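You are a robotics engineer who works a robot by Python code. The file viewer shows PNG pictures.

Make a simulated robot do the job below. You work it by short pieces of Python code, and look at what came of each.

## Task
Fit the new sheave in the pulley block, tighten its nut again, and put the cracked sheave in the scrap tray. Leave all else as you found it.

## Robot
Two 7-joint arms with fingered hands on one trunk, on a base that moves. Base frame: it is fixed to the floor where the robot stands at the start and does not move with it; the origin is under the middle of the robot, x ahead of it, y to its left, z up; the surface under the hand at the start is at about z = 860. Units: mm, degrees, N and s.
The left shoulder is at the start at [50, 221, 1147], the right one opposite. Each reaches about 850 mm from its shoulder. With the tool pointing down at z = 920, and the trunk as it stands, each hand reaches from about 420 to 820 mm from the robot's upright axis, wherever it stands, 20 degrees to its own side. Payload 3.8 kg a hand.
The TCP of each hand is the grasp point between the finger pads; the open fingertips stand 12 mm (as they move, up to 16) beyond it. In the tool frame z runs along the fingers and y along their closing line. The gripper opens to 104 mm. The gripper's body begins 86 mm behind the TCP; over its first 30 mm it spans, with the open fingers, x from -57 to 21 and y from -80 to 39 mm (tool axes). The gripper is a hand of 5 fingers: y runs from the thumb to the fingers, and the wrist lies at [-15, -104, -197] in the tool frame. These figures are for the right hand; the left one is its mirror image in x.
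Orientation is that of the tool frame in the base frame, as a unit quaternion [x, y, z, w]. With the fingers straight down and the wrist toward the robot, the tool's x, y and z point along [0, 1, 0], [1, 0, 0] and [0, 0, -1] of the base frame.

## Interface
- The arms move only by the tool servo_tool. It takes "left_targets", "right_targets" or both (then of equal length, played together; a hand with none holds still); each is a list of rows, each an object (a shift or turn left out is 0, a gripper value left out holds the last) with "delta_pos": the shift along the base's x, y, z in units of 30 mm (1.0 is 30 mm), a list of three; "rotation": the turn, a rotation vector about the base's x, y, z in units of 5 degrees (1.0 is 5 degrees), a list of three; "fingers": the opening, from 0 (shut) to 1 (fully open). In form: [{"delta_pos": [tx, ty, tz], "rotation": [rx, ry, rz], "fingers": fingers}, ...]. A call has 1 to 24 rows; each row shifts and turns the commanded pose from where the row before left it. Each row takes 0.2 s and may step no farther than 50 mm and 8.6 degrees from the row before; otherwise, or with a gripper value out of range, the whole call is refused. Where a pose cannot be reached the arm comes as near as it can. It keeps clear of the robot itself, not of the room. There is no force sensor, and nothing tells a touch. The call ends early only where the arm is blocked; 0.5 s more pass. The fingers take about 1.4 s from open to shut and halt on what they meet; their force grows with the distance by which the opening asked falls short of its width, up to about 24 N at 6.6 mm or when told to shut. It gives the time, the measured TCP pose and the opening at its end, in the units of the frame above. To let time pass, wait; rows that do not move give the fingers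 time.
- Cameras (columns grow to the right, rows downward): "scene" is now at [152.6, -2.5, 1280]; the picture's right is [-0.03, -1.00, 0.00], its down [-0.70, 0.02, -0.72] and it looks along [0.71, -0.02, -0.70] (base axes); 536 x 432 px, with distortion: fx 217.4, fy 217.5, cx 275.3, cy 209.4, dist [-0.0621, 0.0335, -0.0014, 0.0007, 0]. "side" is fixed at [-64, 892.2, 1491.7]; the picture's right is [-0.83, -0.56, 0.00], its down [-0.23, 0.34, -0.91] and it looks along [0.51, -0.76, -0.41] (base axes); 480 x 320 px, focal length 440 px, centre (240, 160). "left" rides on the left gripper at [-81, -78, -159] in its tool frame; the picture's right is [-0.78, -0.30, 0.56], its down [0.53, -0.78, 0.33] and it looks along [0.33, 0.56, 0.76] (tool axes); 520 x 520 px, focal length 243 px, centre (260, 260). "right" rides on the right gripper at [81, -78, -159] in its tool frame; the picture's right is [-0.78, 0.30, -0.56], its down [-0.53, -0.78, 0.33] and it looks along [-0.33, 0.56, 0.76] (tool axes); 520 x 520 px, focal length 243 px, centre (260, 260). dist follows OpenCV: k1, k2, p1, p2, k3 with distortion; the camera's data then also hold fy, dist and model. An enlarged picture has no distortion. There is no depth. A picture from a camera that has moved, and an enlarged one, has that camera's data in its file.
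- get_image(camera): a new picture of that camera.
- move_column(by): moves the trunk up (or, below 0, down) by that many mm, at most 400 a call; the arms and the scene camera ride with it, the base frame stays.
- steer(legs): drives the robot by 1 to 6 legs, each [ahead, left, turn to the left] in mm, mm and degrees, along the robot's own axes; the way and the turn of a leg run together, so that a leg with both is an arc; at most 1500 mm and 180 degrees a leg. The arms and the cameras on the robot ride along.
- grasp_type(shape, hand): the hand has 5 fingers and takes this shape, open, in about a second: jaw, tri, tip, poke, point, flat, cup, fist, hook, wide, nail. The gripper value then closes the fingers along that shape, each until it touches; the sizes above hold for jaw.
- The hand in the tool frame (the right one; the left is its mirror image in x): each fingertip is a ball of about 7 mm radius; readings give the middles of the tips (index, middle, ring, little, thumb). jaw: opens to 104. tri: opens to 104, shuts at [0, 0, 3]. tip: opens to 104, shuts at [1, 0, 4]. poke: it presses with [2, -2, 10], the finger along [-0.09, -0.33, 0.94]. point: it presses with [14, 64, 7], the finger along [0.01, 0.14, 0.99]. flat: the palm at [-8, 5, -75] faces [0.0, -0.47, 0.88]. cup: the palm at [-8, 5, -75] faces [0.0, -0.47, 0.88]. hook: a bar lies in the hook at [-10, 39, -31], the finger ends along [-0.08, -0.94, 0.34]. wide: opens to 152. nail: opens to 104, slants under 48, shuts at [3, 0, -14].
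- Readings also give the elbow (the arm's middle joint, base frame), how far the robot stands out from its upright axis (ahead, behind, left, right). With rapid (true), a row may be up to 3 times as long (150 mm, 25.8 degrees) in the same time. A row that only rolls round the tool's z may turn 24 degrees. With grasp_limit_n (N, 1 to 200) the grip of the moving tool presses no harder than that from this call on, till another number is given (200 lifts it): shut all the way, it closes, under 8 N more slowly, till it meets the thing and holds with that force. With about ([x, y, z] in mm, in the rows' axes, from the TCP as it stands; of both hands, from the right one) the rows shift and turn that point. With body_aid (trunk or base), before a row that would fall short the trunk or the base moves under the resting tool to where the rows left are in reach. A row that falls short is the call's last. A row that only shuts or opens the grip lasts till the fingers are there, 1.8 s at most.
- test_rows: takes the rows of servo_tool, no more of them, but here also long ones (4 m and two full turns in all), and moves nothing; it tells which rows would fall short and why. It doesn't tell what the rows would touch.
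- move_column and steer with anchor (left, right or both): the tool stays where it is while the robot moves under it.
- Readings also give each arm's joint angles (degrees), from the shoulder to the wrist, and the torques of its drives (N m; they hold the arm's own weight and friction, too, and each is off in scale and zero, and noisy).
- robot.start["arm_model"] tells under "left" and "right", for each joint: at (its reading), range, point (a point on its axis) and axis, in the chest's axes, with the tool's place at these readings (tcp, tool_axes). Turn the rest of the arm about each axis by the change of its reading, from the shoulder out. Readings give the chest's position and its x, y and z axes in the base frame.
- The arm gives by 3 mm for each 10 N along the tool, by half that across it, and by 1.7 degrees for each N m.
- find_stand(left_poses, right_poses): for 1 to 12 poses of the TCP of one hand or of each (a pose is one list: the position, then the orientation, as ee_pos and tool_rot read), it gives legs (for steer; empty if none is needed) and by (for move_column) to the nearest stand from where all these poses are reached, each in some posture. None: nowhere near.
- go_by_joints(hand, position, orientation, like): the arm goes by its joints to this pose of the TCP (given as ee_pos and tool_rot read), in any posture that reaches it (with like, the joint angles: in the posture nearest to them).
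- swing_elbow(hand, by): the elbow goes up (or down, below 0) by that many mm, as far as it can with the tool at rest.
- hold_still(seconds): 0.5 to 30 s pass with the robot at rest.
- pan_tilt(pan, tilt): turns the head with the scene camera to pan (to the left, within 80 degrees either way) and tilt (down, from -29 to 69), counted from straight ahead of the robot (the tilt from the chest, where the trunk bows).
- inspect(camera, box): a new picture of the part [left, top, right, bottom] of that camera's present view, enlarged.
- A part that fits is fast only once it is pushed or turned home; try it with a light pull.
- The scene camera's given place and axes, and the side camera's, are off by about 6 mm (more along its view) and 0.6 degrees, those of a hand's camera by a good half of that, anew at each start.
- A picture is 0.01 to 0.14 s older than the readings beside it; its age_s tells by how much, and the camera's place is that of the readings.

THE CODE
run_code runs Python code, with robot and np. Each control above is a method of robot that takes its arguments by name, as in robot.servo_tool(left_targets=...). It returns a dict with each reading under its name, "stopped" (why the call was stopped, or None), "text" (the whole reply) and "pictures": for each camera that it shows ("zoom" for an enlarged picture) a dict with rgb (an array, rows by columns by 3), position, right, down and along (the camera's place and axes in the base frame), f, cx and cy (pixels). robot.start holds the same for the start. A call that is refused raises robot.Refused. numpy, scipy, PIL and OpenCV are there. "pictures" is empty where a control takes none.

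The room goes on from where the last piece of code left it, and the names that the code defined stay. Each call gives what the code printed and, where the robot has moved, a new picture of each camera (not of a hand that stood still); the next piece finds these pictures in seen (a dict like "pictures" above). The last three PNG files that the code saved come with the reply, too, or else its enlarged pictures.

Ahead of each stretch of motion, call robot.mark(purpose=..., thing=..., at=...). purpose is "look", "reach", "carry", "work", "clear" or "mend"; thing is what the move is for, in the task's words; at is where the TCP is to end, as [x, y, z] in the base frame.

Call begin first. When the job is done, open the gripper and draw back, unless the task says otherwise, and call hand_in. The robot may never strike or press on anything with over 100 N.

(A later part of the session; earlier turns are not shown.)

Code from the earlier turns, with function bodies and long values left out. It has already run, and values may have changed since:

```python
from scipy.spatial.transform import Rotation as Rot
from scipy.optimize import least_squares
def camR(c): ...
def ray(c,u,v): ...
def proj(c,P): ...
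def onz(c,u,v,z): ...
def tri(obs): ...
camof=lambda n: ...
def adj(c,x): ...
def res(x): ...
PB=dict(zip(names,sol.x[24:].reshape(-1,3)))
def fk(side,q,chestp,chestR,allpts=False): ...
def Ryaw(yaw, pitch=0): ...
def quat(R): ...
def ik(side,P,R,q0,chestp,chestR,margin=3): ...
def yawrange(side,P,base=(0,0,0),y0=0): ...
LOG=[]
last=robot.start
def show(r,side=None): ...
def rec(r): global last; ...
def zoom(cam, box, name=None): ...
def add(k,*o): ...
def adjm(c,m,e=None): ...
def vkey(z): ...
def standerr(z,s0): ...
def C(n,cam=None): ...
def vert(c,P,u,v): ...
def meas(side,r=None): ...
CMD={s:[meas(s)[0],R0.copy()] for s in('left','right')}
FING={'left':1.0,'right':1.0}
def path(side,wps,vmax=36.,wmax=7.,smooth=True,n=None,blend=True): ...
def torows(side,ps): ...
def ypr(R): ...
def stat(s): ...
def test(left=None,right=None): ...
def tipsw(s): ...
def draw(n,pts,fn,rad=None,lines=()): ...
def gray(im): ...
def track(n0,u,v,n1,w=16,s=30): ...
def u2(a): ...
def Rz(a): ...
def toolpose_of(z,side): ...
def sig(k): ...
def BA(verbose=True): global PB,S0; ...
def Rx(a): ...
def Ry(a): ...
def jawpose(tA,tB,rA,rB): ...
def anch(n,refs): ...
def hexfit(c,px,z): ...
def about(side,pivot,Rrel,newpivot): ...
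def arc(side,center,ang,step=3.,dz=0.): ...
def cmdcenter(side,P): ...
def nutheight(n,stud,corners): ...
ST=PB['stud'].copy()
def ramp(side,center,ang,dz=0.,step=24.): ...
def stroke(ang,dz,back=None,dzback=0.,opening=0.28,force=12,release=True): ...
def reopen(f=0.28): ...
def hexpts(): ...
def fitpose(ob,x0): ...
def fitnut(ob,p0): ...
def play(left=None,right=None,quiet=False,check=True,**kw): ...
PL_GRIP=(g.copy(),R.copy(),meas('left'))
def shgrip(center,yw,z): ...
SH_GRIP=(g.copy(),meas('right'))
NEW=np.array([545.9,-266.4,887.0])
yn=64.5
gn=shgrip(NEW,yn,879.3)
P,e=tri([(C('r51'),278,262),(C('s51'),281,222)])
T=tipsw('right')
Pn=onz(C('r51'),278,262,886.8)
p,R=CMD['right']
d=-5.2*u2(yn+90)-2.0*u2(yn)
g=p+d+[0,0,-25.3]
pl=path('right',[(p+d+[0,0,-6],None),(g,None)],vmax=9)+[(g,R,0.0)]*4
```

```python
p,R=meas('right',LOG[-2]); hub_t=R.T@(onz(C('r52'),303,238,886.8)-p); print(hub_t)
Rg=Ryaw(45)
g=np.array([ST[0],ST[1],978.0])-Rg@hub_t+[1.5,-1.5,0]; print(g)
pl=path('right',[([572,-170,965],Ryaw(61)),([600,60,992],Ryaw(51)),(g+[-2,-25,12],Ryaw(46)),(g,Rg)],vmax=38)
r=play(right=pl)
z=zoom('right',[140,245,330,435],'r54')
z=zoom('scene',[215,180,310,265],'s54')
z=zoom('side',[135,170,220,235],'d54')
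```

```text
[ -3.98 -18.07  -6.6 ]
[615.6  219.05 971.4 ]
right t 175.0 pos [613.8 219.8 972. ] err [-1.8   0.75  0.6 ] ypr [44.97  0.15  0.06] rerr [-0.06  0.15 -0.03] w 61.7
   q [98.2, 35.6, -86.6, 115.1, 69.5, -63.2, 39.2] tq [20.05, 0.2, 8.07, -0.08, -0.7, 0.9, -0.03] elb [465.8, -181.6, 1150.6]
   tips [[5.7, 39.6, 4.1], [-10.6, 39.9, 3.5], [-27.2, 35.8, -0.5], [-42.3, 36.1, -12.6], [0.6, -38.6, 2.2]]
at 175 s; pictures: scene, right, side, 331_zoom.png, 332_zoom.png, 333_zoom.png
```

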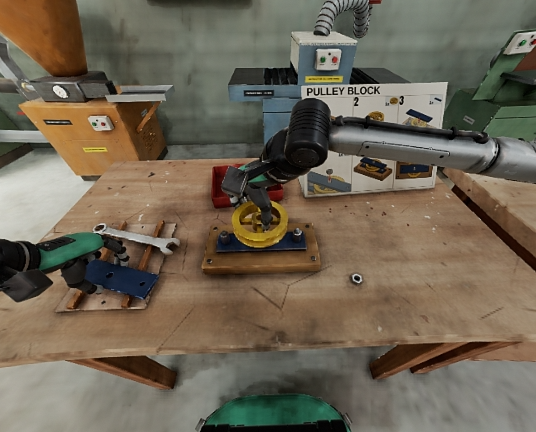

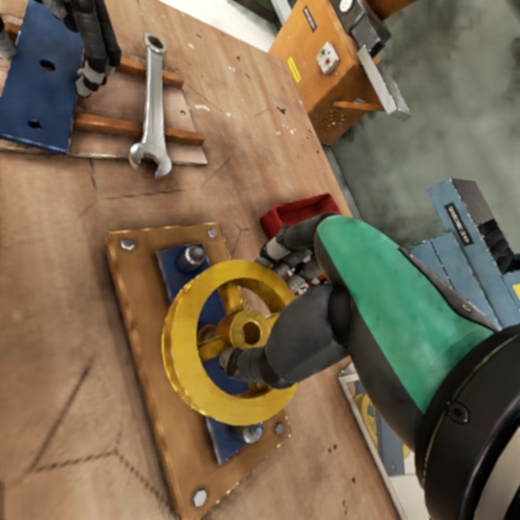

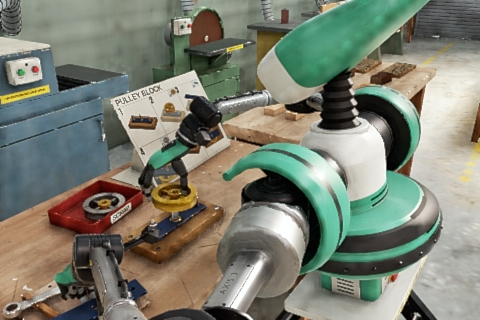

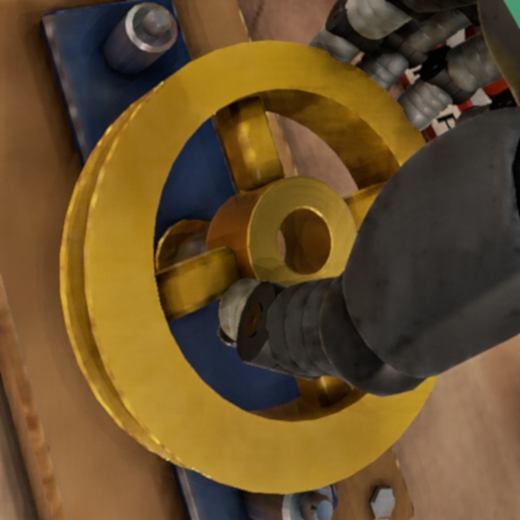

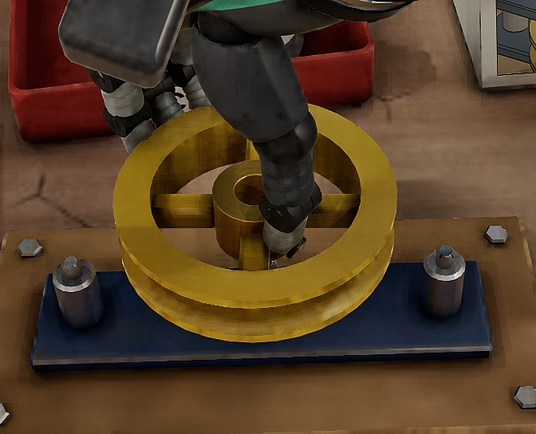

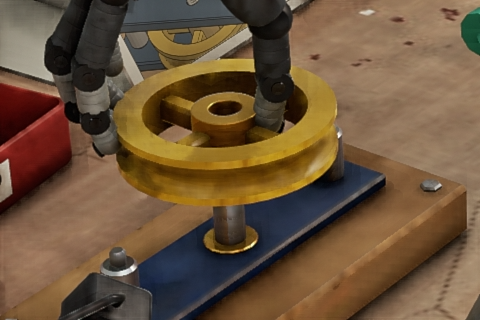

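```python
PINL=np.array([603.35,283.12,934.15]);PINR=np.array([604.48,127.38,934.38])
cr=anch('r54',[(PINL,157,21),(PINR,322,511)]); cs=anch('s54',[(PINL,71,262),(PINR,445,251)]); cd=anch('d54',[(PINL,117,251)])
Hb,e=tri([(cr,305,241),(cs,254,189),(cd,225,108)]); print(Hb,e,Hb-ST)
def fitcircle(ob,x0,Rad):
    def f(x):
        n=np.array([x[3],x[4],1.]);n/=np.linalg.norm(n);o=[]
        for c,pts,rr in ob:
            for u,v in pts:
                a,d=ray(c,u,v); P=a+d*((x[:3]-a)@n)/(d@n); o.append(np.linalg.norm(P-x[:3])-(rr if rr else x[5]))
        return np.r_[o,(x[5]-Rad)/2]
    s=least_squares(f,np.r_[x0,0,0,Rad]); return s.x[:3],np.degrees(s.x[3:5]),s.x[5],np.sqrt(np.mean(s.fun**2))
print(fitcircle([(cs,[(113,198),(397,186),(255,306),(140,262),(372,256),(165,125),(340,117)],None),(cd,[(111,113),(337,104),(225,161),(222,58),(150,149),(300,146)],None),(cr,[(262,41),(85,250),(280,493),(437,380),(150,442),(160,85),(400,110)],None)],Hb,55))
```

```text
[602.07 204.82 976.98] [0.5, 0.3, 0.4] [-2.07 -0.14 28.75]
(array([600.94, 204.16, 977.13]), array([-1.04, -1.5 ]), np.float64(54.47171205458257), np.float64(0.7647457514862023))
at 175 s; pictures: none, as the robot has not moved
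```

```python
n=np.array([-0.018,-0.026,1]); Rc=Rot.from_rotvec(0.7*np.cross(n,[0,0,1])).as_matrix()
Hm=np.array([602.0,204.8,977.0])-12*n
g,Rg=about('right',Hm,Rc,[ST[0],ST[1],965])
pl=path('right',[(g+[0,0,-2],Rg),(g+[0,0,-34],Rg)],vmax=6.5)
r=play(right=pl)
z=zoom('right',[140,245,330,435],'r55')
z=zoom('side',[135,170,220,235],'d55')
```

```text
right t 176.9 pos [614.7 220.6 937.7] err [-2.91  1.57  0.71] ypr [45.08  1.04 -0.18] rerr [ 0.18 -0.11  0.08] w 61.2
   q [96.1, 35.1, -89.9, 114.2, 65.9, -60.7, 40.0] tq [20.29, 0.94, 7.27, -0.02, -0.58, 0.35, -0.12] elb [461.3, -176.9, 1139.0]
   tips [[5.7, 39.6, 4.1], [-10.6, 39.9, 3.5], [-27.2, 35.8, -0.5], [-42.3, 36.1, -12.6], [0.6, -38.6, 2.2]]
at 177 s; pictures: scene, right, side, 337_zoom.png, 338_zoom.png
```

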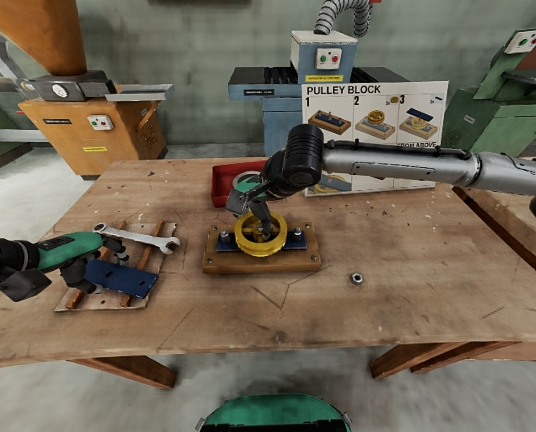

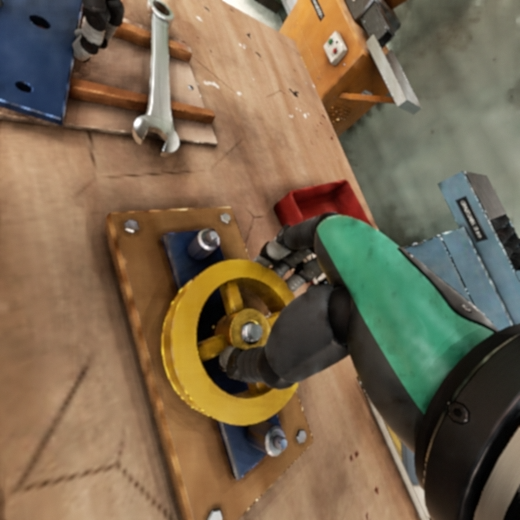

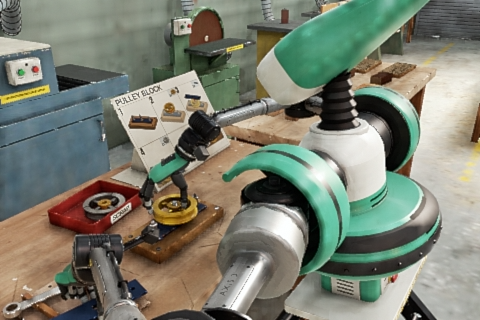

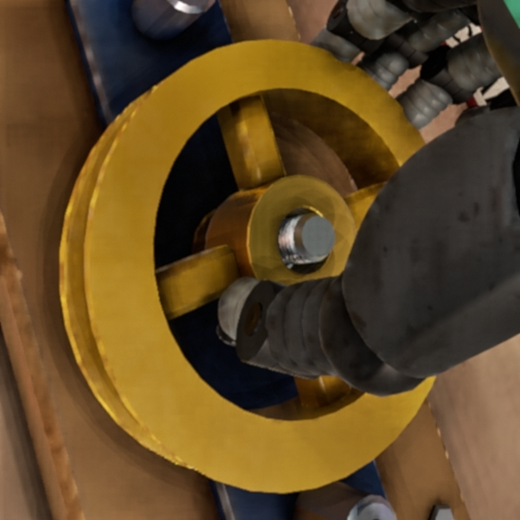

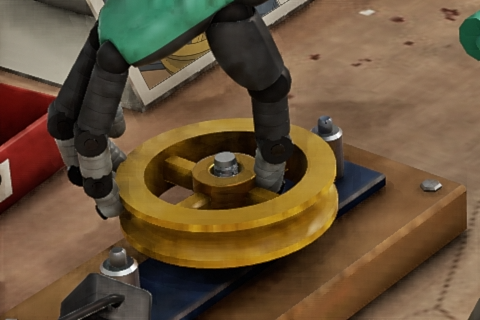

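```python
robot.mark(purpose='work',thing='new sheave',at=(CMD['right'][0]+[0,0,-19]).tolist())
p,R=CMD['right']
r=play(right=path('right',[(p+[0,0,-21.5],None)],vmax=6))
z=zoom('right',[140,215,330,425],'r56')
z=zoom('side',[135,175,220,240],'d56')
```

```text
right t 178.2 pos [615.5 221.3 921.4] err [-2.11  2.27  5.91] ypr [45.07  1.1  -0.33] rerr [ 0.03 -0.18  0.08] w 60.8
   q [94.3, 34.8, -90.9, 114.0, 63.2, -59.6, 40.7] tq [15.38, -0.22, 4.54, -0.34, -0.35, 0.1, -0.08] elb [462.3, -178.0, 1130.3]
   tips [[5.7, 37.4, 4.1], [-10.5, 38.9, 3.8], [-27.2, 35.8, -0.5], [-42.3, 36.1, -12.6], [-0.5, -39.2, 2.6]]
at 178 s; pictures: scene, right, side, 342_zoom.png, 343_zoom.png
```

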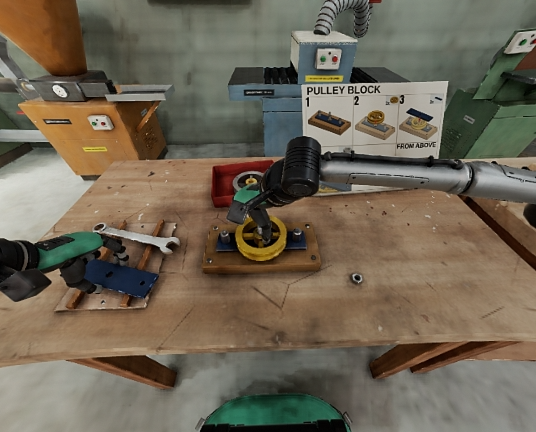

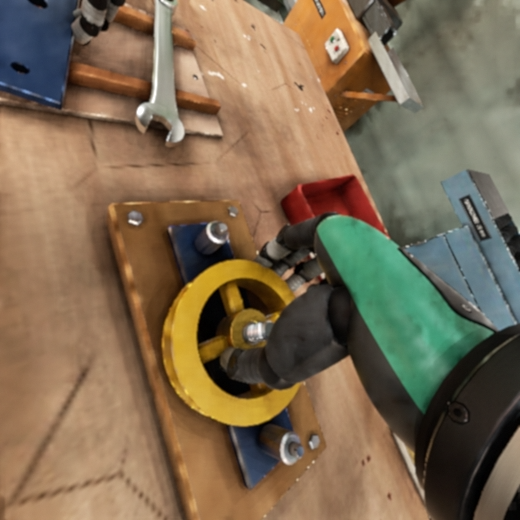

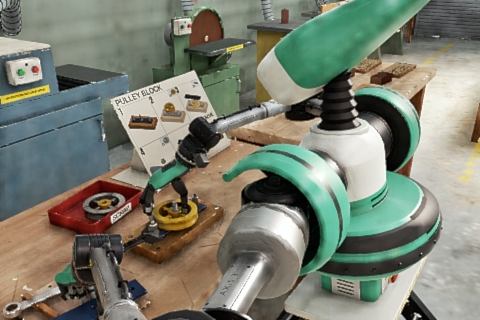

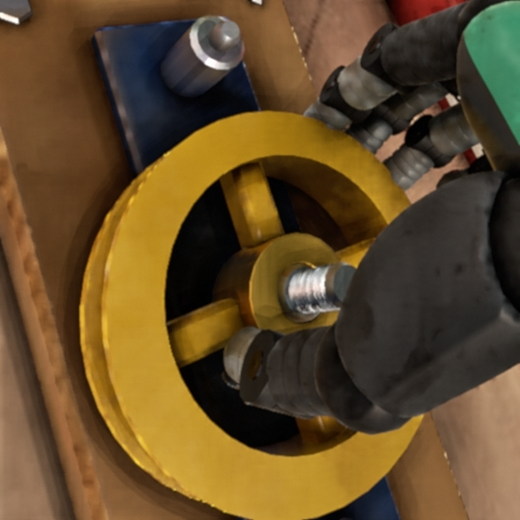

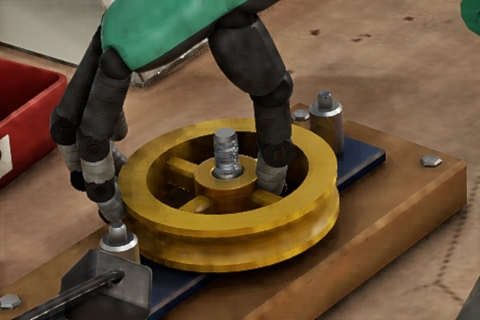

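```python
p,R=CMD['right']
robot.mark(purpose='clear',thing='new sheave',at=(p+[0,0,60]).tolist())
r=play(right=[(p+[0,0,3],R,0.46),(p+[0,0,4.5],R,0.535),(p+[0,0,12],R,0.535),(p+[0,0,30],R,0.535),(p+[0,0,58],R,0.535)])
z=zoom('scene',[340,264,374,294],'s57_nut')
z=zoom('side',[135,175,220,240],'d57')
```

```text
right t 179.7 pos [616.6 221.  973.4] err [-1.01  1.97 -0.09] ypr [45.08  1.4  -0.21] rerr [-0.1   0.12  0.08] w 82.3
   q [100.0, 34.9, -87.2, 113.7, 71.5, -63.7, 38.4] tq [19.4, -0.19, 6.98, -0.75, -0.43, 0.52, -0.09] elb [463.6, -175.9, 1157.5]
   tips [[5.0, 46.9, 3.3], [-9.9, 48.5, 4.4], [-28.1, 47.5, 0.4], [-43.6, 49.2, -14.5], [0.2, -49.1, 2.8]]
at 180 s; pictures: scene, right, side, 347_zoom.png, 348_zoom.png
```

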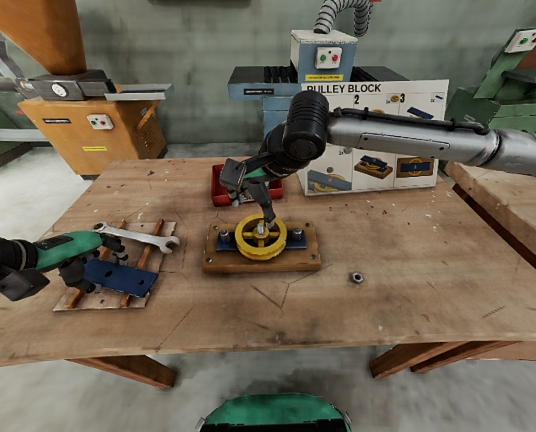

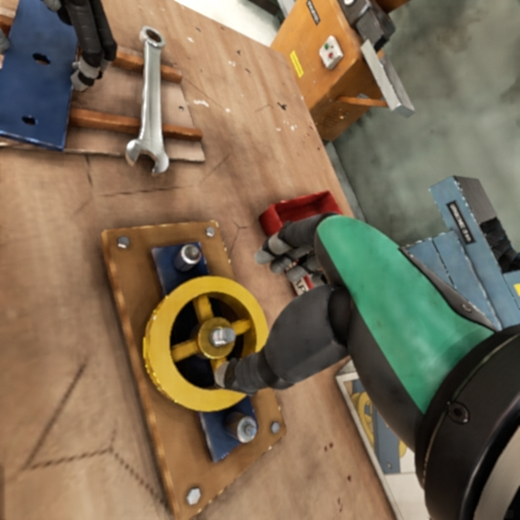

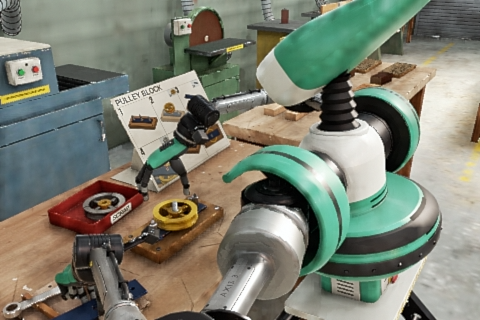

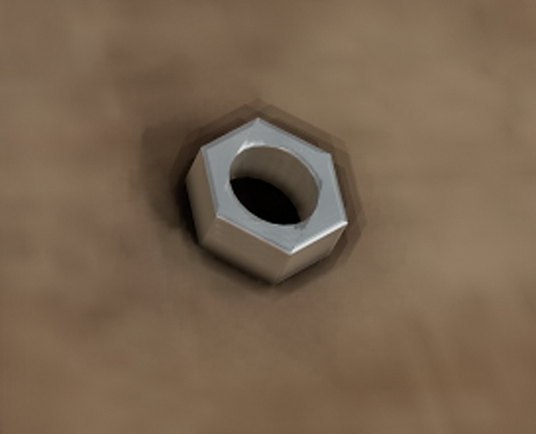

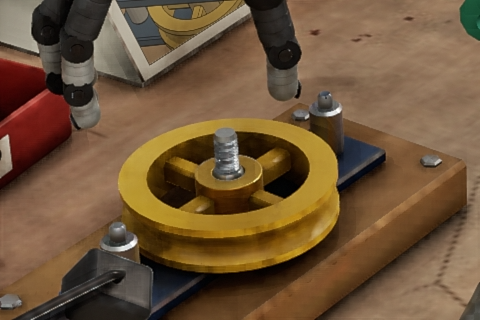

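```python
hx=hexfit(C('s57_nut'),[(259,118),(331,154),(347,223),(291,254),(218,216),(201,149)],872.3); print(hx)
NP=hx[0]; ynut=(hx[2]+30)%60+60
if ynut<85: ynut+=60
print(ynut)
CMD['right'][0]=CMD['right'][0]+np.array([-1.5,1.3,0])
pr=path('right',[([600,150,985],Ryaw(60),0.5),([545,40,965],Ryaw(ynut-8),0.5),([NP[0],NP[1],925],Ryaw(ynut,2.0),0.5)],vmax=32,wmax=7.5)
p,R=CMD['left']; Rg=PL_GRIP[1]
pl=[(p+[0,0,3],R,0.),(p+[0,0,10],R,0.)]
save=CMD['left'];CMD['left']=list(pl[-1][:2])
pl+=path('left',[([536,508,915],None),([548,475,942],Rz(-14)@Rg),([590,330,972],Rz(-6)@Rg),([606,220,970],Rg),(PL_GRIP[0]+[0,0,28],Rg)],vmax=25)
CMD['left']=save
print(len(pl),len(pr))
robot.mark(purpose='carry',thing='top plate',at=PL_GRIP[0].tolist())
r=play(left=pl,right=pr)
z=zoom('left',[195,190,435,430],'l58')
z=zoom('scene',[205,195,320,275],'s58')
```

```text
(array([520.58,   5.79, 872.3 ]), np.float64(10.840599321643955), np.float64(-4.7215978281969075))
85.2784021718031
18 10
left t 183.8 pos [605.1 203.1 960.9] err [-1.3 -1.9 -0.1] ypr [-0.   -0.97  0.16] rerr [0.16 0.03 0.  ] w 42.1
   q [101.9, 33.7, -91.8, 123.5, 54.9, -88.7, 90.4] tq [9.73, 0.39, 9.05, -0.57, -1.79, 0.23, -0.16] elb [467.6, 543.9, 1164.8]
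   tips [[-9.3, 28.7, 4.2], [9.6, 27.8, 3.4], [24.3, -4.7, -66.2], [36.8, -5.7, -70.5], [1.2, -31.1, 2.9]]
right t 183.8 pos [519.3   5.8 926.3] err [-1.28  0.01  1.3 ] ypr [85.19 -1.84 -0.04] rerr [-0.17 -0.02 -0.09] w 75.8
   q [83.9, 82.3, -80.3, 128.1, 113.6, -59.0, -47.8] tq [10.76, 1.46, 5.54, 0.35, 0.37, 0.54, -0.05] elb [274.1, -317.8, 1136.1]
   tips [[5.1, 45.1, 4.4], [-10.7, 44.9, 4.5], [-26.9, 46.6, -0.1], [-43.1, 47.2, -14.2], [0.3, -46.5, 3.2]]
at 184 s; pictures: scene, right, left, side, 352_zoom.png, 353_zoom.png
```

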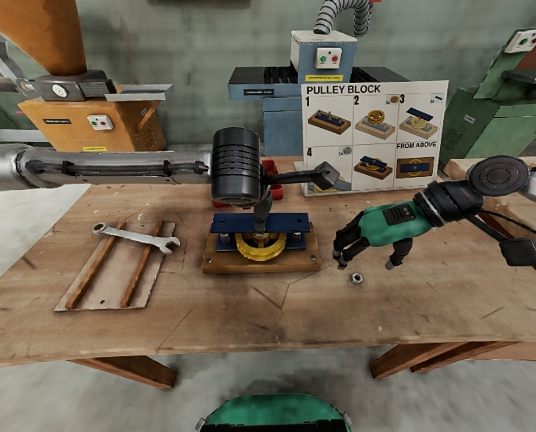

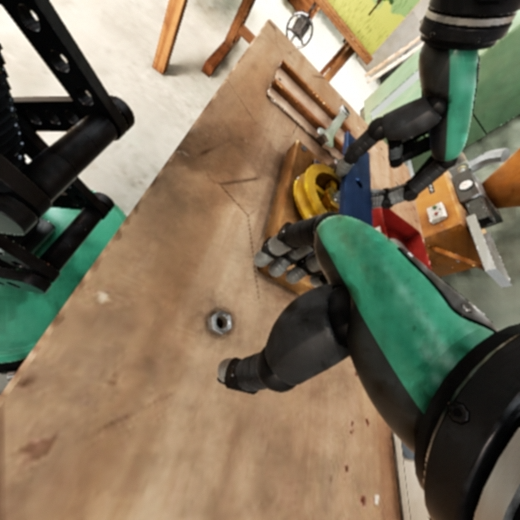

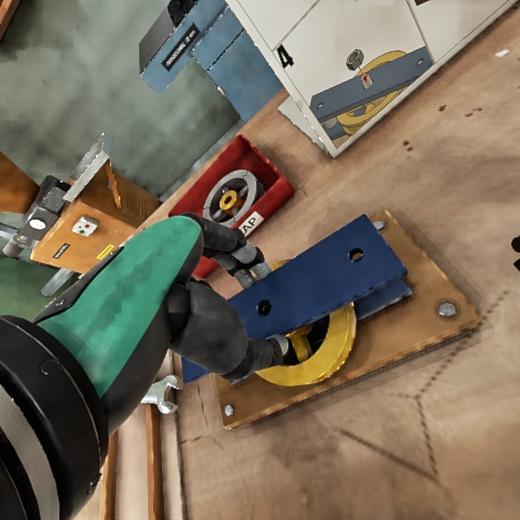

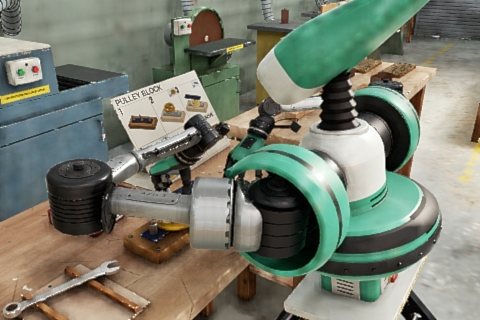

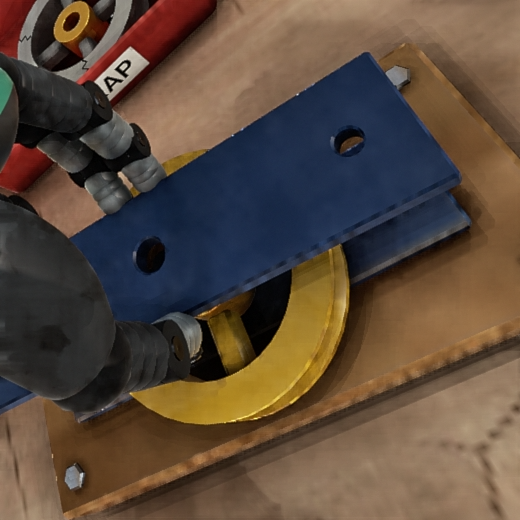

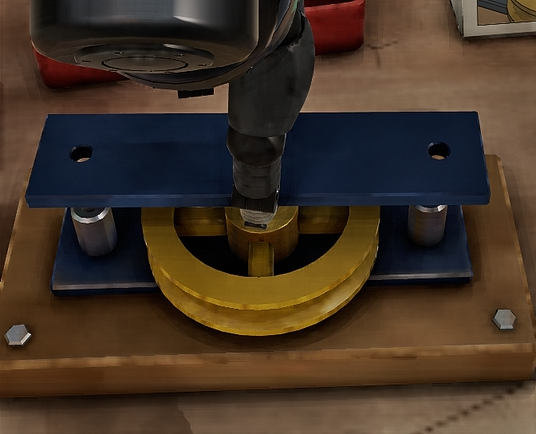

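```python
ctr0=(PINL+PINR)/2; ctr0[2]=934.5; ang0=np.degrees(np.arctan2(*(PINL-PINR)[1::-1]))-90
PM={'C':[0,0,0],'L':[0,77.9,0],'R':[0,-77.9,0],'BL':[24.2,97,0],'BR':[24.2,-97,0],'FL':[-24.2,97,0],'FR':[-24.2,-97,0]}
def platefit(views):
    ob=[]
    for n,anc,feat in views:
        c=anch(n,[(PB[k],u,v) for k,u,v in anc])
        ob+=[(c,np.array(PM[k],float),u,v) for k,u,v in feat]
    p,R,e=fitpose(ob,np.r_[604,205,950,0,0,0]); return p,R,e
def rep(q): print('centre',q[0]-ctr0,'yaw,pitch,roll',Rot.from_matrix(q[1]).as_euler('ZYX',degrees=True)-[ang0,0,0],'rms',round(q[2],2))
q38=platefit([('l38',[('bFL',35,481),('bBR',390,43)],[('R',347,132),('BR',362,44),('FR',457,167)]),('s36',[('bBR',524,235)],[('L',54,266),('R',466,253),('BL',13,221),('BR',510,206),('FR',525,306)])]); rep(q38)
q40=platefit([('l40',[('bFL',63,476),('bBR',400,63)],[('C',151,254),('R',349,135),('BR',364,46),('FR',460,170)]),('s40',[('bFL',19,337),('bFR',504,321)],[('L',80,176),('R',432,164),('BL',47,137),('BR',468,125),('FL',28,218),('FR',481,206)])]); rep(q40)
q58=platefit([('l58',[('bFL',75,476),('bBR',398,76)],[('C',150,255),('R',348,141),('BR',364,52),('FR',460,178)]),('s58',[('bFL',17,333),('bFR',504,318)],[('L',81,153),('R',439,150),('BL',47,114),('BR',476,111),('FL',26,196),('FR',488,193)])]); rep(q58)
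```

```text
centre [-0.87  0.1   0.8 ] yaw,pitch,roll [ 0.49 -2.64  0.29] rms 0.64
centre [-0.48  0.62 17.55] yaw,pitch,roll [-0.73 -0.47 -1.04] rms 0.39
centre [-0.29 -1.35 26.41] yaw,pitch,roll [-2.02 -1.03 -0.61] rms 0.49
at 184 s; pictures: none, as the robot has not moved
```

```python
z=zoom('right',[270,130,400,260],'r58')
z=zoom('side',[130,195,190,245],'d58')
z=zoom('left',[330,200,420,290],'l58b')
```

```text
at 184 s; pictures: 355_zoom.png, 356_zoom.png, 357_zoom.png
```

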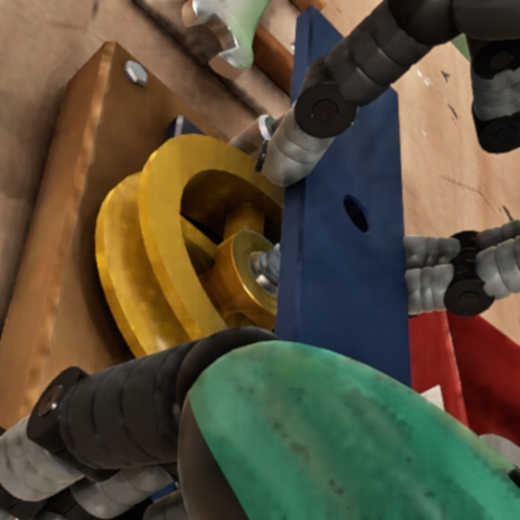

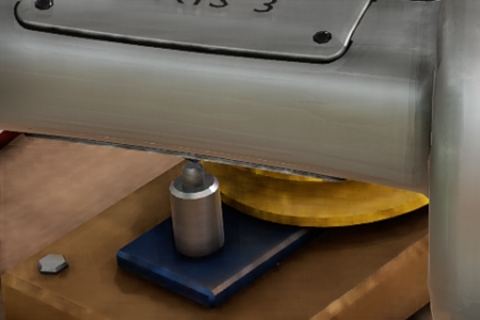

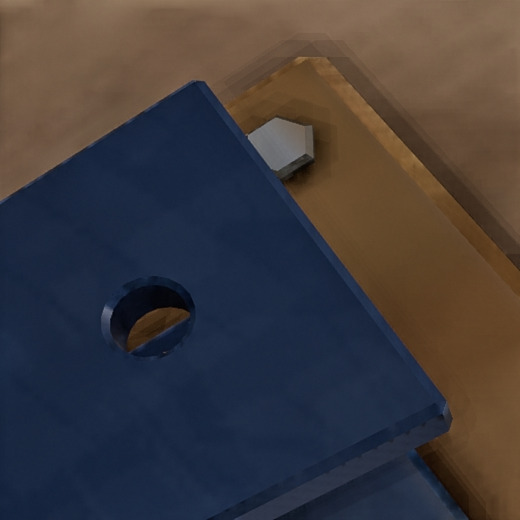

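```python
z=zoom('scene',[203,207,253,257],'s58L')
z=zoom('scene',[272,205,322,255],'s58R')
z=zoom('left',[165,290,285,420],'l58c')
```

```text
at 184 s; pictures: 358_zoom.png, 359_zoom.png, 360_zoom.png
```

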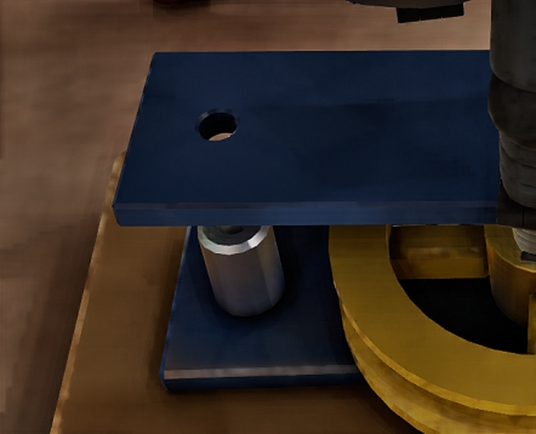

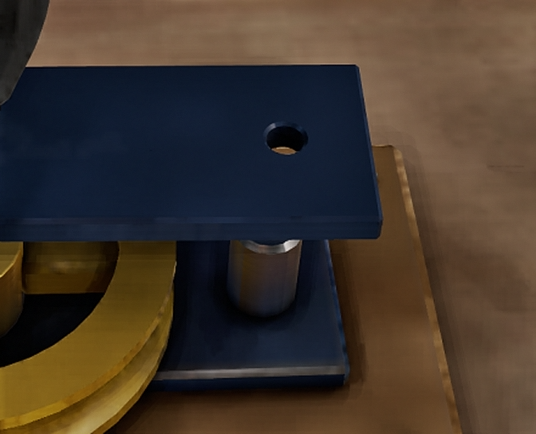

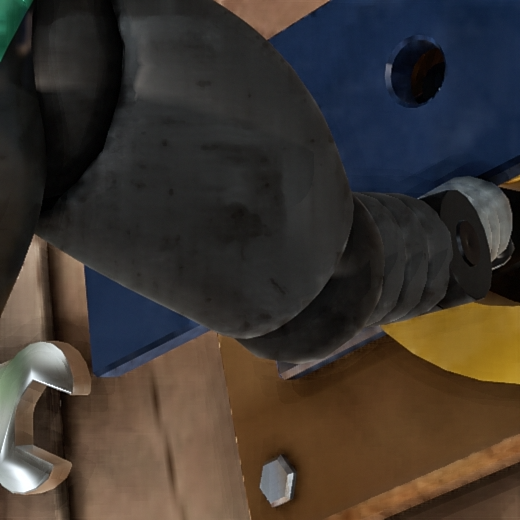

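```python
def shifted(n,sh): c=C(n); c['position']=c['position']+sh; return c
def shift_for(refs):
    A=np.zeros((3,3));b=np.zeros(3)
    for n,P,u,v in refs:
        o,d=ray(C(n),u,v); M=np.eye(3)-np.outer(d,d); A+=M/0.3**2; b+=M@(P-o)/0.3**2
    return np.linalg.solve(A+np.eye(3)/1.0**2,b)
shl=shift_for([('l58c',PB['bFL'],276,482),('l58b',PB['bBR'],279,144)]); shs=shift_for([('s58',PB['bFL'],17,333),('s58',PB['bFR'],504,318)]); shr=shift_for([('r58',PB['bFL'],136,73)])
print(shl,shs,shr)
Rh,e=tri([(shifted('l58b',shl),148,318),(shifted('s58R',shs),286,138)]); print('R',Rh-PINR,e)
Ch,e=tri([(shifted('l58c',shl),415,71),(shifted('r58',shr),356,213)]); print('C',Ch-ctr0,e)
ob=[(shifted('l58b',shl),np.array(PM['R'],float),148,318),(shifted('s58R',shs),np.array(PM['R'],float),286,138),(shifted('l58c',shl),np.zeros(3),415,71),(shifted('r58',shr),np.zeros(3),356,213),(shifted('s58L',shs),np.array(PM['L'],float),217,124),
 (shifted('s58L',shs),np.array([23.3,96,0]),154,53),(shifted('s58R',shs),np.array([23.3,-96,0]),356,65),(shifted('l58b',shl),np.array([23.3,-96,0]),195,81),(shifted('l58b',shl),np.array([-23.3,-96,0]),437,403),(shifted('s58R',shs),np.array([-23.3,-96,0]),376,216),(shifted('s58L',shs),np.array([-23.3,96,0]),117,203)]
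q=fitpose(ob,np.r_[604,205,960,0,0,0]); rep(q)
for k,Pk in(('L',PINL),('C',ST),('R',PINR)): print(k,q[0]+q[1]@np.array(PM[k],float)-Pk)
```

```text
[-0.45 -0.2  -0.09] [ 0.03 -0.22  0.12] [-0.36  0.22  0.22]
R [-2.18 -1.95 26.49] [0.4, 0.4]
C [-0.05 -1.77 26.45] [0.1, 0.1]
centre [-0.77 -2.16 27.05] yaw,pitch,roll [-1.25 -2.02  0.31] rms 0.44
L [ 0.91 -2.14 27.82]
C [-1.   -1.88 13.32]
R [-2.46 -2.18 26.74]
at 184 s; pictures: none, as the robot has not moved
```

```python
p,R=CMD['left']
g=p+[0.9,2.0,0]; Rg=Rz(1.3)@R
r=play(left=[(g+[0,0,-2],Rg,0.),(g+[0,0,-5],Rg,0.),(g+[0,0,-9],Rg,0.),(g+[0,0,-14],Rg,0.),(g+[0,0,-19],Rg,0.)])
z=zoom('left',[195,190,435,430],'l59')
z=zoom('scene',[205,195,320,275],'s59')
z=zoom('side',[130,195,190,245],'d59')
```

```text
left t 185.0 pos [606.6 205.2 942.4] err [-0.7 -1.8  0.4] ypr [ 1.3  -0.81 -0.01] rerr [-0.01  0.19 -0.  ] w 41.9
   q [99.9, 33.8, -93.3, 123.3, 52.2, -88.3, 92.2] tq [9.78, 1.45, 8.34, -1.76, -2.17, -0.59, -0.15] elb [468.3, 544.0, 1150.9]
   tips [[-9.3, 28.7, 4.2], [9.6, 27.8, 3.4], [24.3, -4.7, -66.2], [36.8, -5.7, -70.5], [-1.4, -32.4, 2.7]]
at 185 s; pictures: scene, left, side, 363_zoom.png, 364_zoom.png, 365_zoom.png
```

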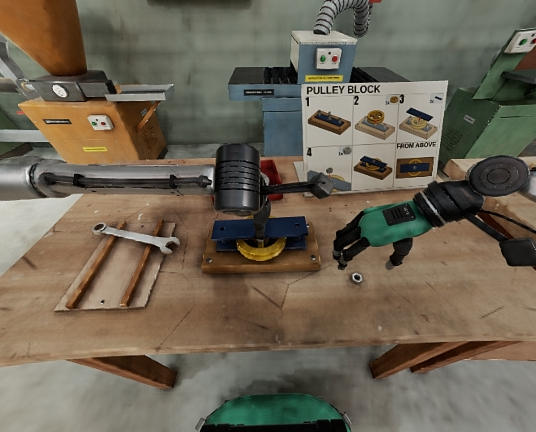

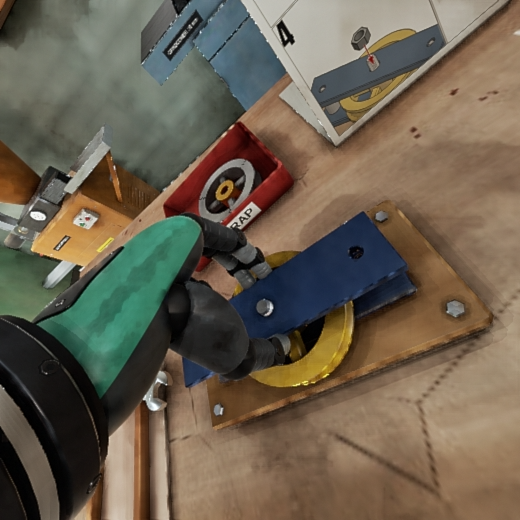

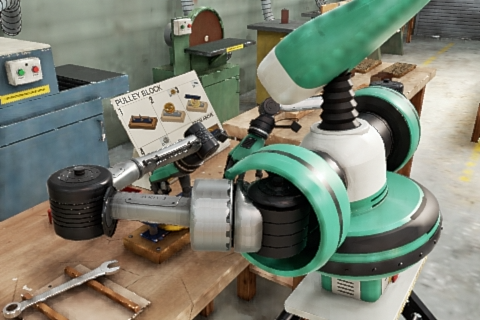

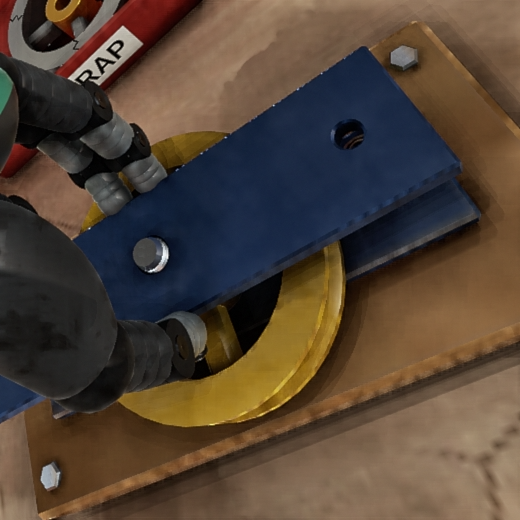

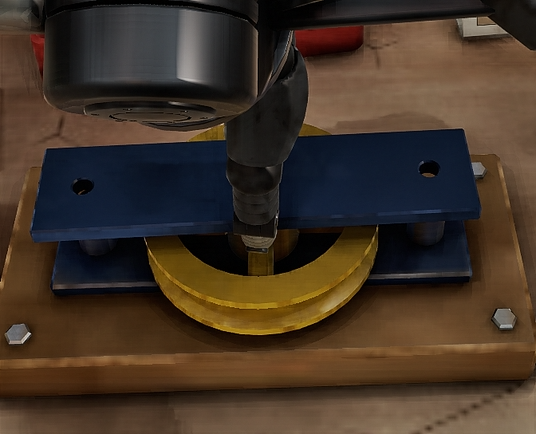

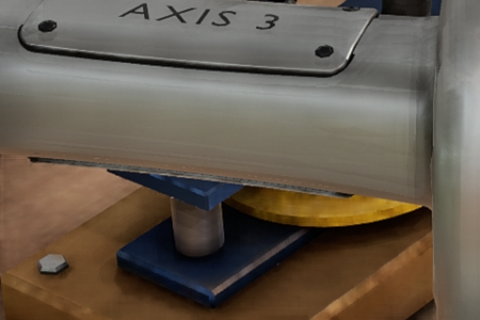

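```python
q59=platefit([('l59',[('bFL',51,476),('bBR',404,57)],[('C',150,254),('R',348,134),('BR',364,46),('FR',460,169)]),('s59',[('bFL',17,332),('bFR',504,317)],[('L',83,186),('R',428,168),('BL',46,149),('BR',464,129),('FL',31,231),('FR',480,209)])]); rep(q59)
q39=platefit([('l39',[('bFL',45,481),('bBR',395,54)],[('C',149,253),('R',348,133),('BR',364,45),('FR',459,168)]),('s39',[('bFL',19,326),('bFR',503,309)],[('L',88,180),('R',432,166),('BL',52,141),('BR',468,126),('FL',36,223),('FR',481,207)])]); rep(q39)
for q_ in (q39,q59): print([q_[0]+q_[1]@np.array(PM[k],float)-Pk for k,Pk in(('L',PINL),('R',PINR))])
```

```text
centre [0.36 0.59 8.5 ] yaw,pitch,roll [ 0.92 -0.81 -0.96] rms 0.56
centre [ 0.34 -0.6   6.95] yaw,pitch,roll [-0.38 -0.82 -1.27] rms 0.47
[array([ 0.89, -0.59,  5.58]), array([-0.21, -0.61,  8.8 ])]
[array([-0.87,  0.59,  7.55]), array([1.59, 0.59, 9.92])]
at 185 s; pictures: none, as the robot has not moved
```

```python
p,R=CMD['left']; Rg=Rz(-1.1)@R; g=p+[0,-0.3,0]
robot.mark(purpose='work',thing='top plate',at=(g+[0,0,-9]).tolist())
r=play(left=[(g+[0,0,-1],Rg,0.),(g+[0,0,-3.5],Rg,0.),(g+[0,0,-6.5],Rg,0.),(g+[0,0,-9.5],Rg,0.),(g+[0,0,-12],Rg,0.)])
z=zoom('left',[195,190,435,430],'l60')
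z=zoom('scene',[205,200,320,275],'s60')
z=zoom('side',[130,195,190,245],'d60')
```

```text
left t 186.4 pos [607.3 205.7 934.3] err [ 0.  -1.   4.3] ypr [ 0.32 -1.22  0.08] rerr [ 0.08 -0.22  0.12] w 41.8
   q [99.7, 34.2, -94.7, 123.6, 50.8, -86.6, 92.1] tq [6.85, 1.42, 4.7, -1.24, -0.82, -0.45, -0.18] elb [464.0, 546.7, 1149.7]
   tips [[-9.3, 28.7, 4.2], [9.6, 27.8, 3.4], [24.3, -4.7, -66.2], [36.8, -5.7, -70.5], [1.2, -31.9, 3.4]]
at 186 s; pictures: scene, left, side, 369_zoom.png, 370_zoom.png, 371_zoom.png
```

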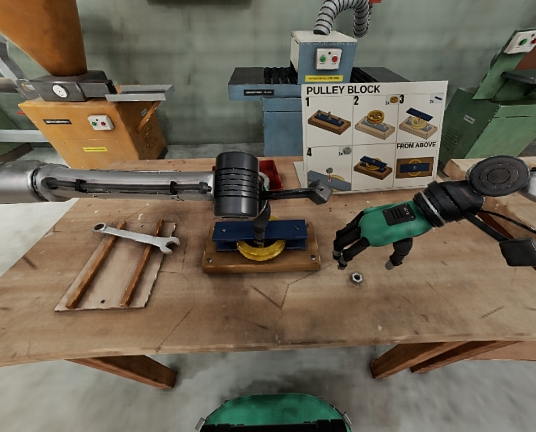

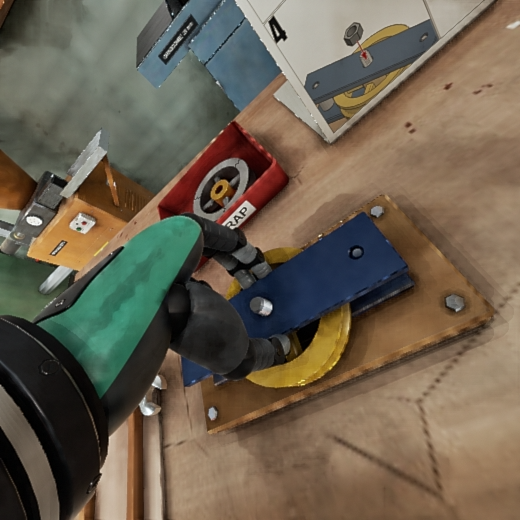

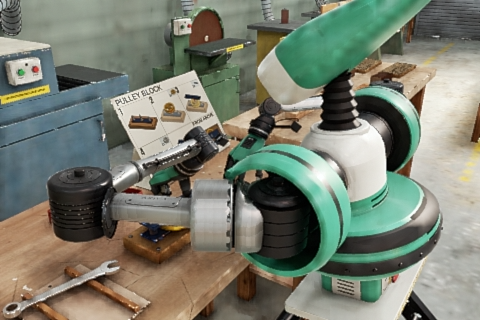

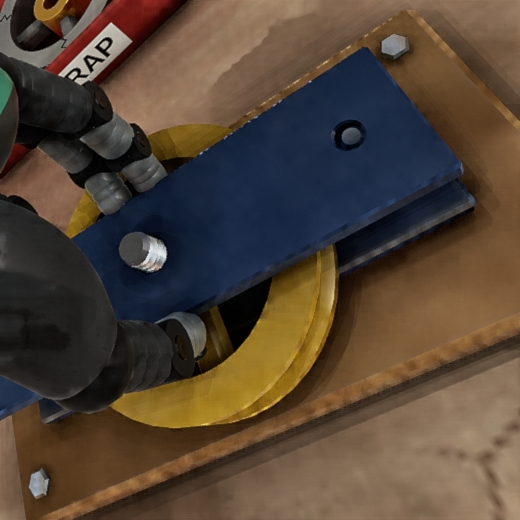

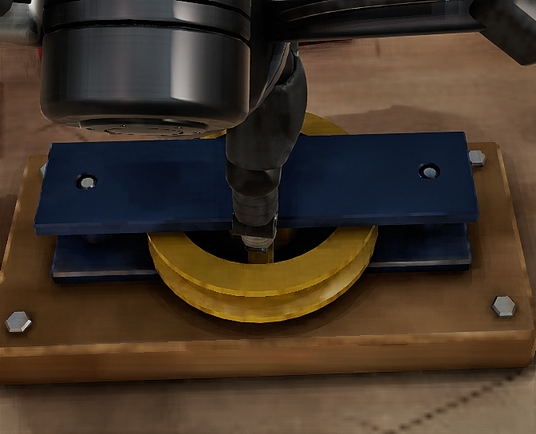

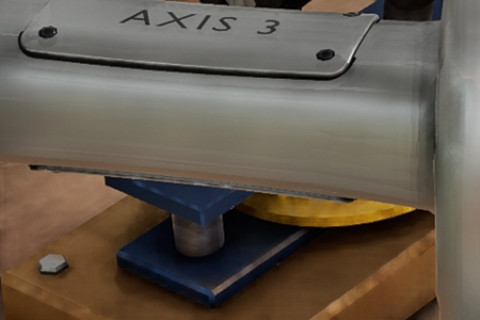

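```python
p,R=CMD['left']
robot.mark(purpose='clear',thing='top plate',at=[628,500,960])
pl=[(p+[0,0,2.5],R,0.43),(p+[0,0,4],R,0.50),(p+[0,0,9],R,0.53),(p+[0,0,22],R,0.55)]
save=CMD['left'];CMD['left']=list(pl[-1][:2]);FING['left']=0.55
pl+=path('left',[(p+[0,8,48],None),([618,330,985],Ryaw(-8),0.45),([627,480,975],Ryaw(-16),0.36),([628,499,950],Ryaw(-17),0.34)],vmax=34)
CMD['left']=save;FING['left']=0.0
r=play(left=pl)
z=zoom('side',[120,210,195,268],'d61_bl')
z=zoom('side',[165,182,230,230],'d61_br')
z=zoom('scene',[222,185,302,262],'s61')
```

```text
left t 190.1 pos [628.4 498.  951.5] err [ 0.4 -1.   1.5] ypr [-16.58  -0.12  -0.23] rerr [-0.25 -0.04  0.42] w 35.4
   q [97.0, 89.2, -88.3, 122.6, 78.2, -55.1, 20.6] tq [4.69, -0.52, 7.17, -0.82, -0.37, 1.01, -0.15] elb [241.8, 699.4, 1146.7]
   tips [[-9.1, 24.4, 4.4], [7.7, 25.5, 4.3], [24.8, -7.3, -55.9], [35.9, -7.3, -62.0], [0.1, -25.1, 2.7]]
at 190 s; pictures: scene, left, side, 375_zoom.png, 376_zoom.png, 377_zoom.png
```

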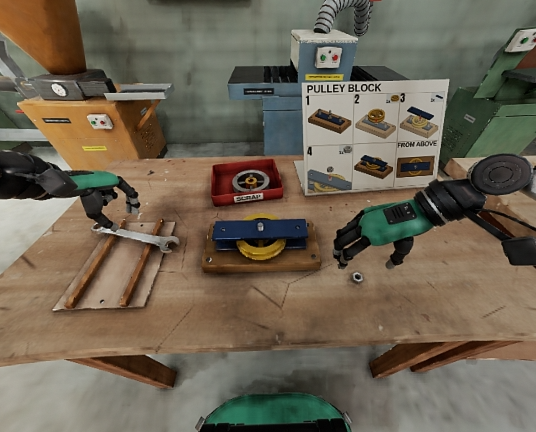

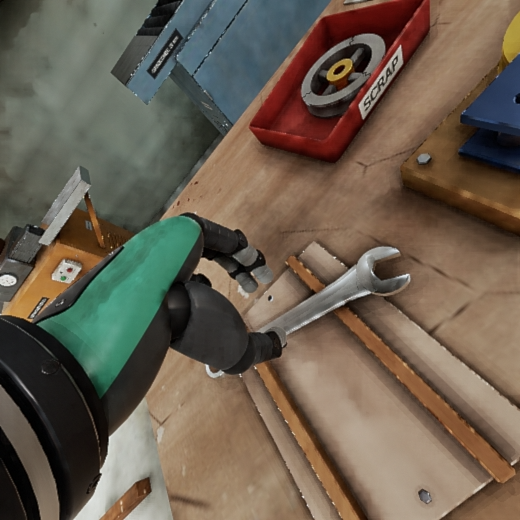

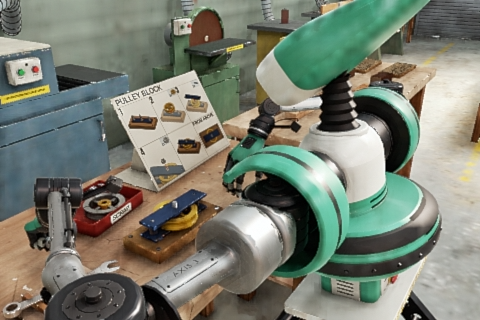

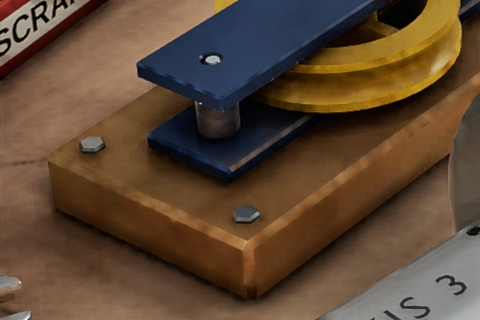

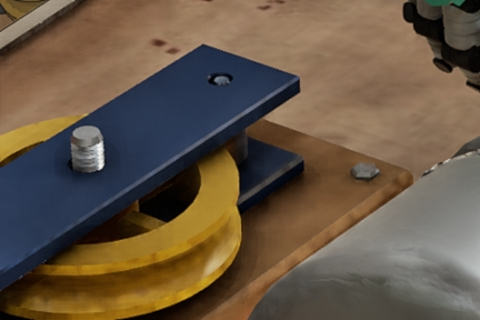

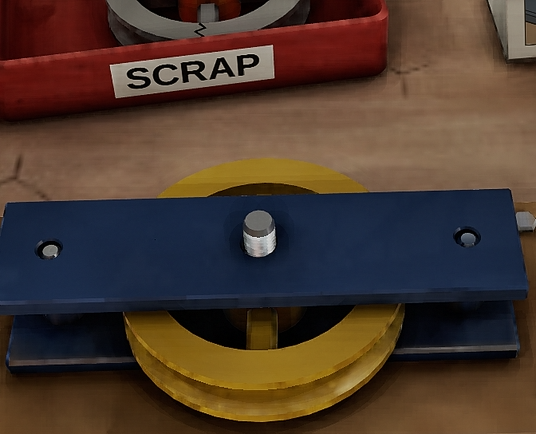

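```python
robot.mark(purpose='reach',thing='nut',at=[NP[0],NP[1],873])
r=rec(robot.grasp_type(shape='tri',hand='right')); FING['right']=1.0
g=np.array([NP[0],NP[1],891])+1.2*u2(ynut)+[0.8,0,0]
r=play(right=path('right',[(g+[0,0,18],None,0.6),(g,None,0.30)],n=6,smooth=False))
z=zoom('right',[195,260,285,350],'r62')
z=zoom('scene',[332,250,387,297],'s62')
T=tipsw('right')[[0,1,4]]
draw('s62',list(T),'a.png',7);draw('r62',list(T),'b.png',7)
```

```text
right t 192.7 pos [518.5   6.1 889.2] err [-2.98 -0.89 -1.8 ] ypr [85.19 -1.95 -0.03] rerr [-0.05 -0.03 -0.09] w 34.8
   q [80.0, 81.5, -82.4, 127.4, 110.5, -54.9, -49.9] tq [10.79, 1.55, 5.39, 0.84, 0.23, 0.55, -0.01] elb [277.2, -320.1, 1125.0]
   tips [[8.0, 23.7, 3.5], [-9.1, 23.9, 3.7], [-25.5, -7.1, -54.8], [-36.8, -8.0, -62.3], [-0.6, -25.3, 3.3]]
at 193 s; pictures: scene, right, side, a.png, b.png
```

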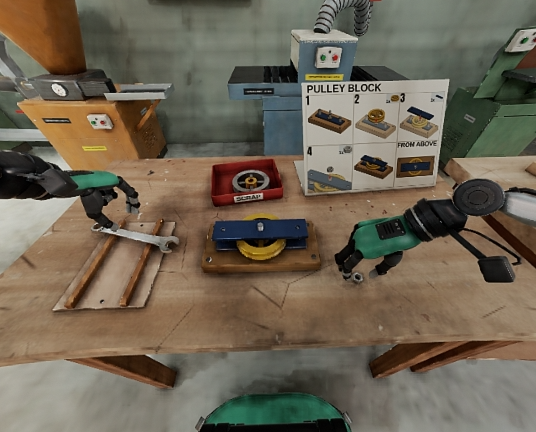

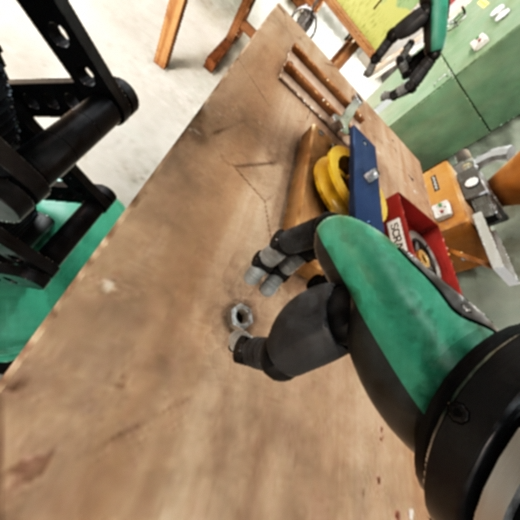

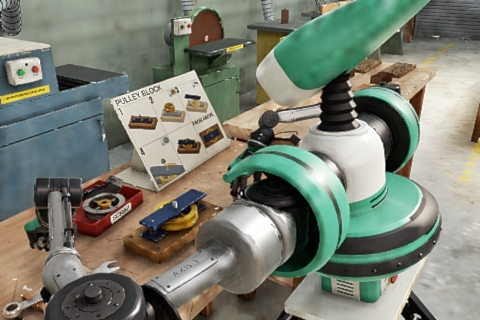

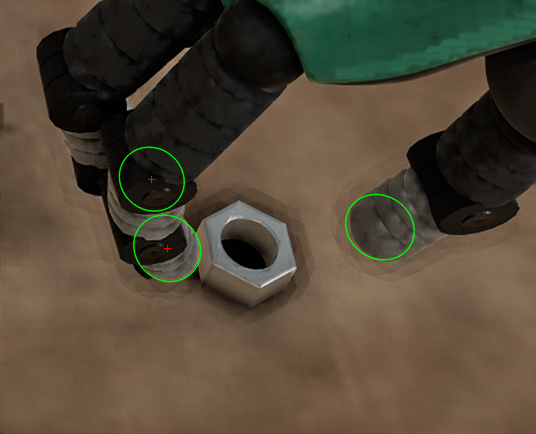

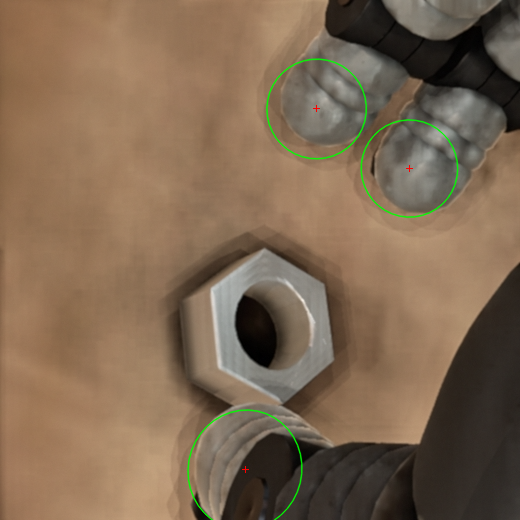

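```python
cr=C('r62');cs=C('s62')
Nn,e=tri([(cr,273,325),(cs,249,244)]); print(Nn,e)
print(hexfit(cr,[(265,248),(324,285),(334,362),(281,403),(220,367),(212,287)],Nn[2]),hexfit(cs,[(240,202),(286,225),(296,267),(260,287),(213,263),(203,221)],Nn[2]))
print('thumb',tri([(cr,249,457),(cs,380,225)]),T[2]); print('index',tri([(cr,324,101),(cs,168,251)]),T[0])
p,R=meas('right'); print(R.T@(Nn-p))
```

```text
[521.97   5.04 870.69] [0.7, 0.7]
(array([522.85,   5.29, 870.69]), np.float64(10.89998410930739), np.float64(-5.970482268457982)) (array([521.21,   5.02, 870.69]), np.float64(10.72463121128667), np.float64(-4.828906290692955))
thumb (array([516.08, -18.18, 887.28]), [0.1, 0.1]) [516.99 -19.03 885.04]
index (array([511.74,  30.91, 888.16]), [0.8, 0.8]) [512.53  30.49 886.5 ]
[-3.54 -1.39 18.47]
at 193 s; pictures: none, as the robot has not moved
```

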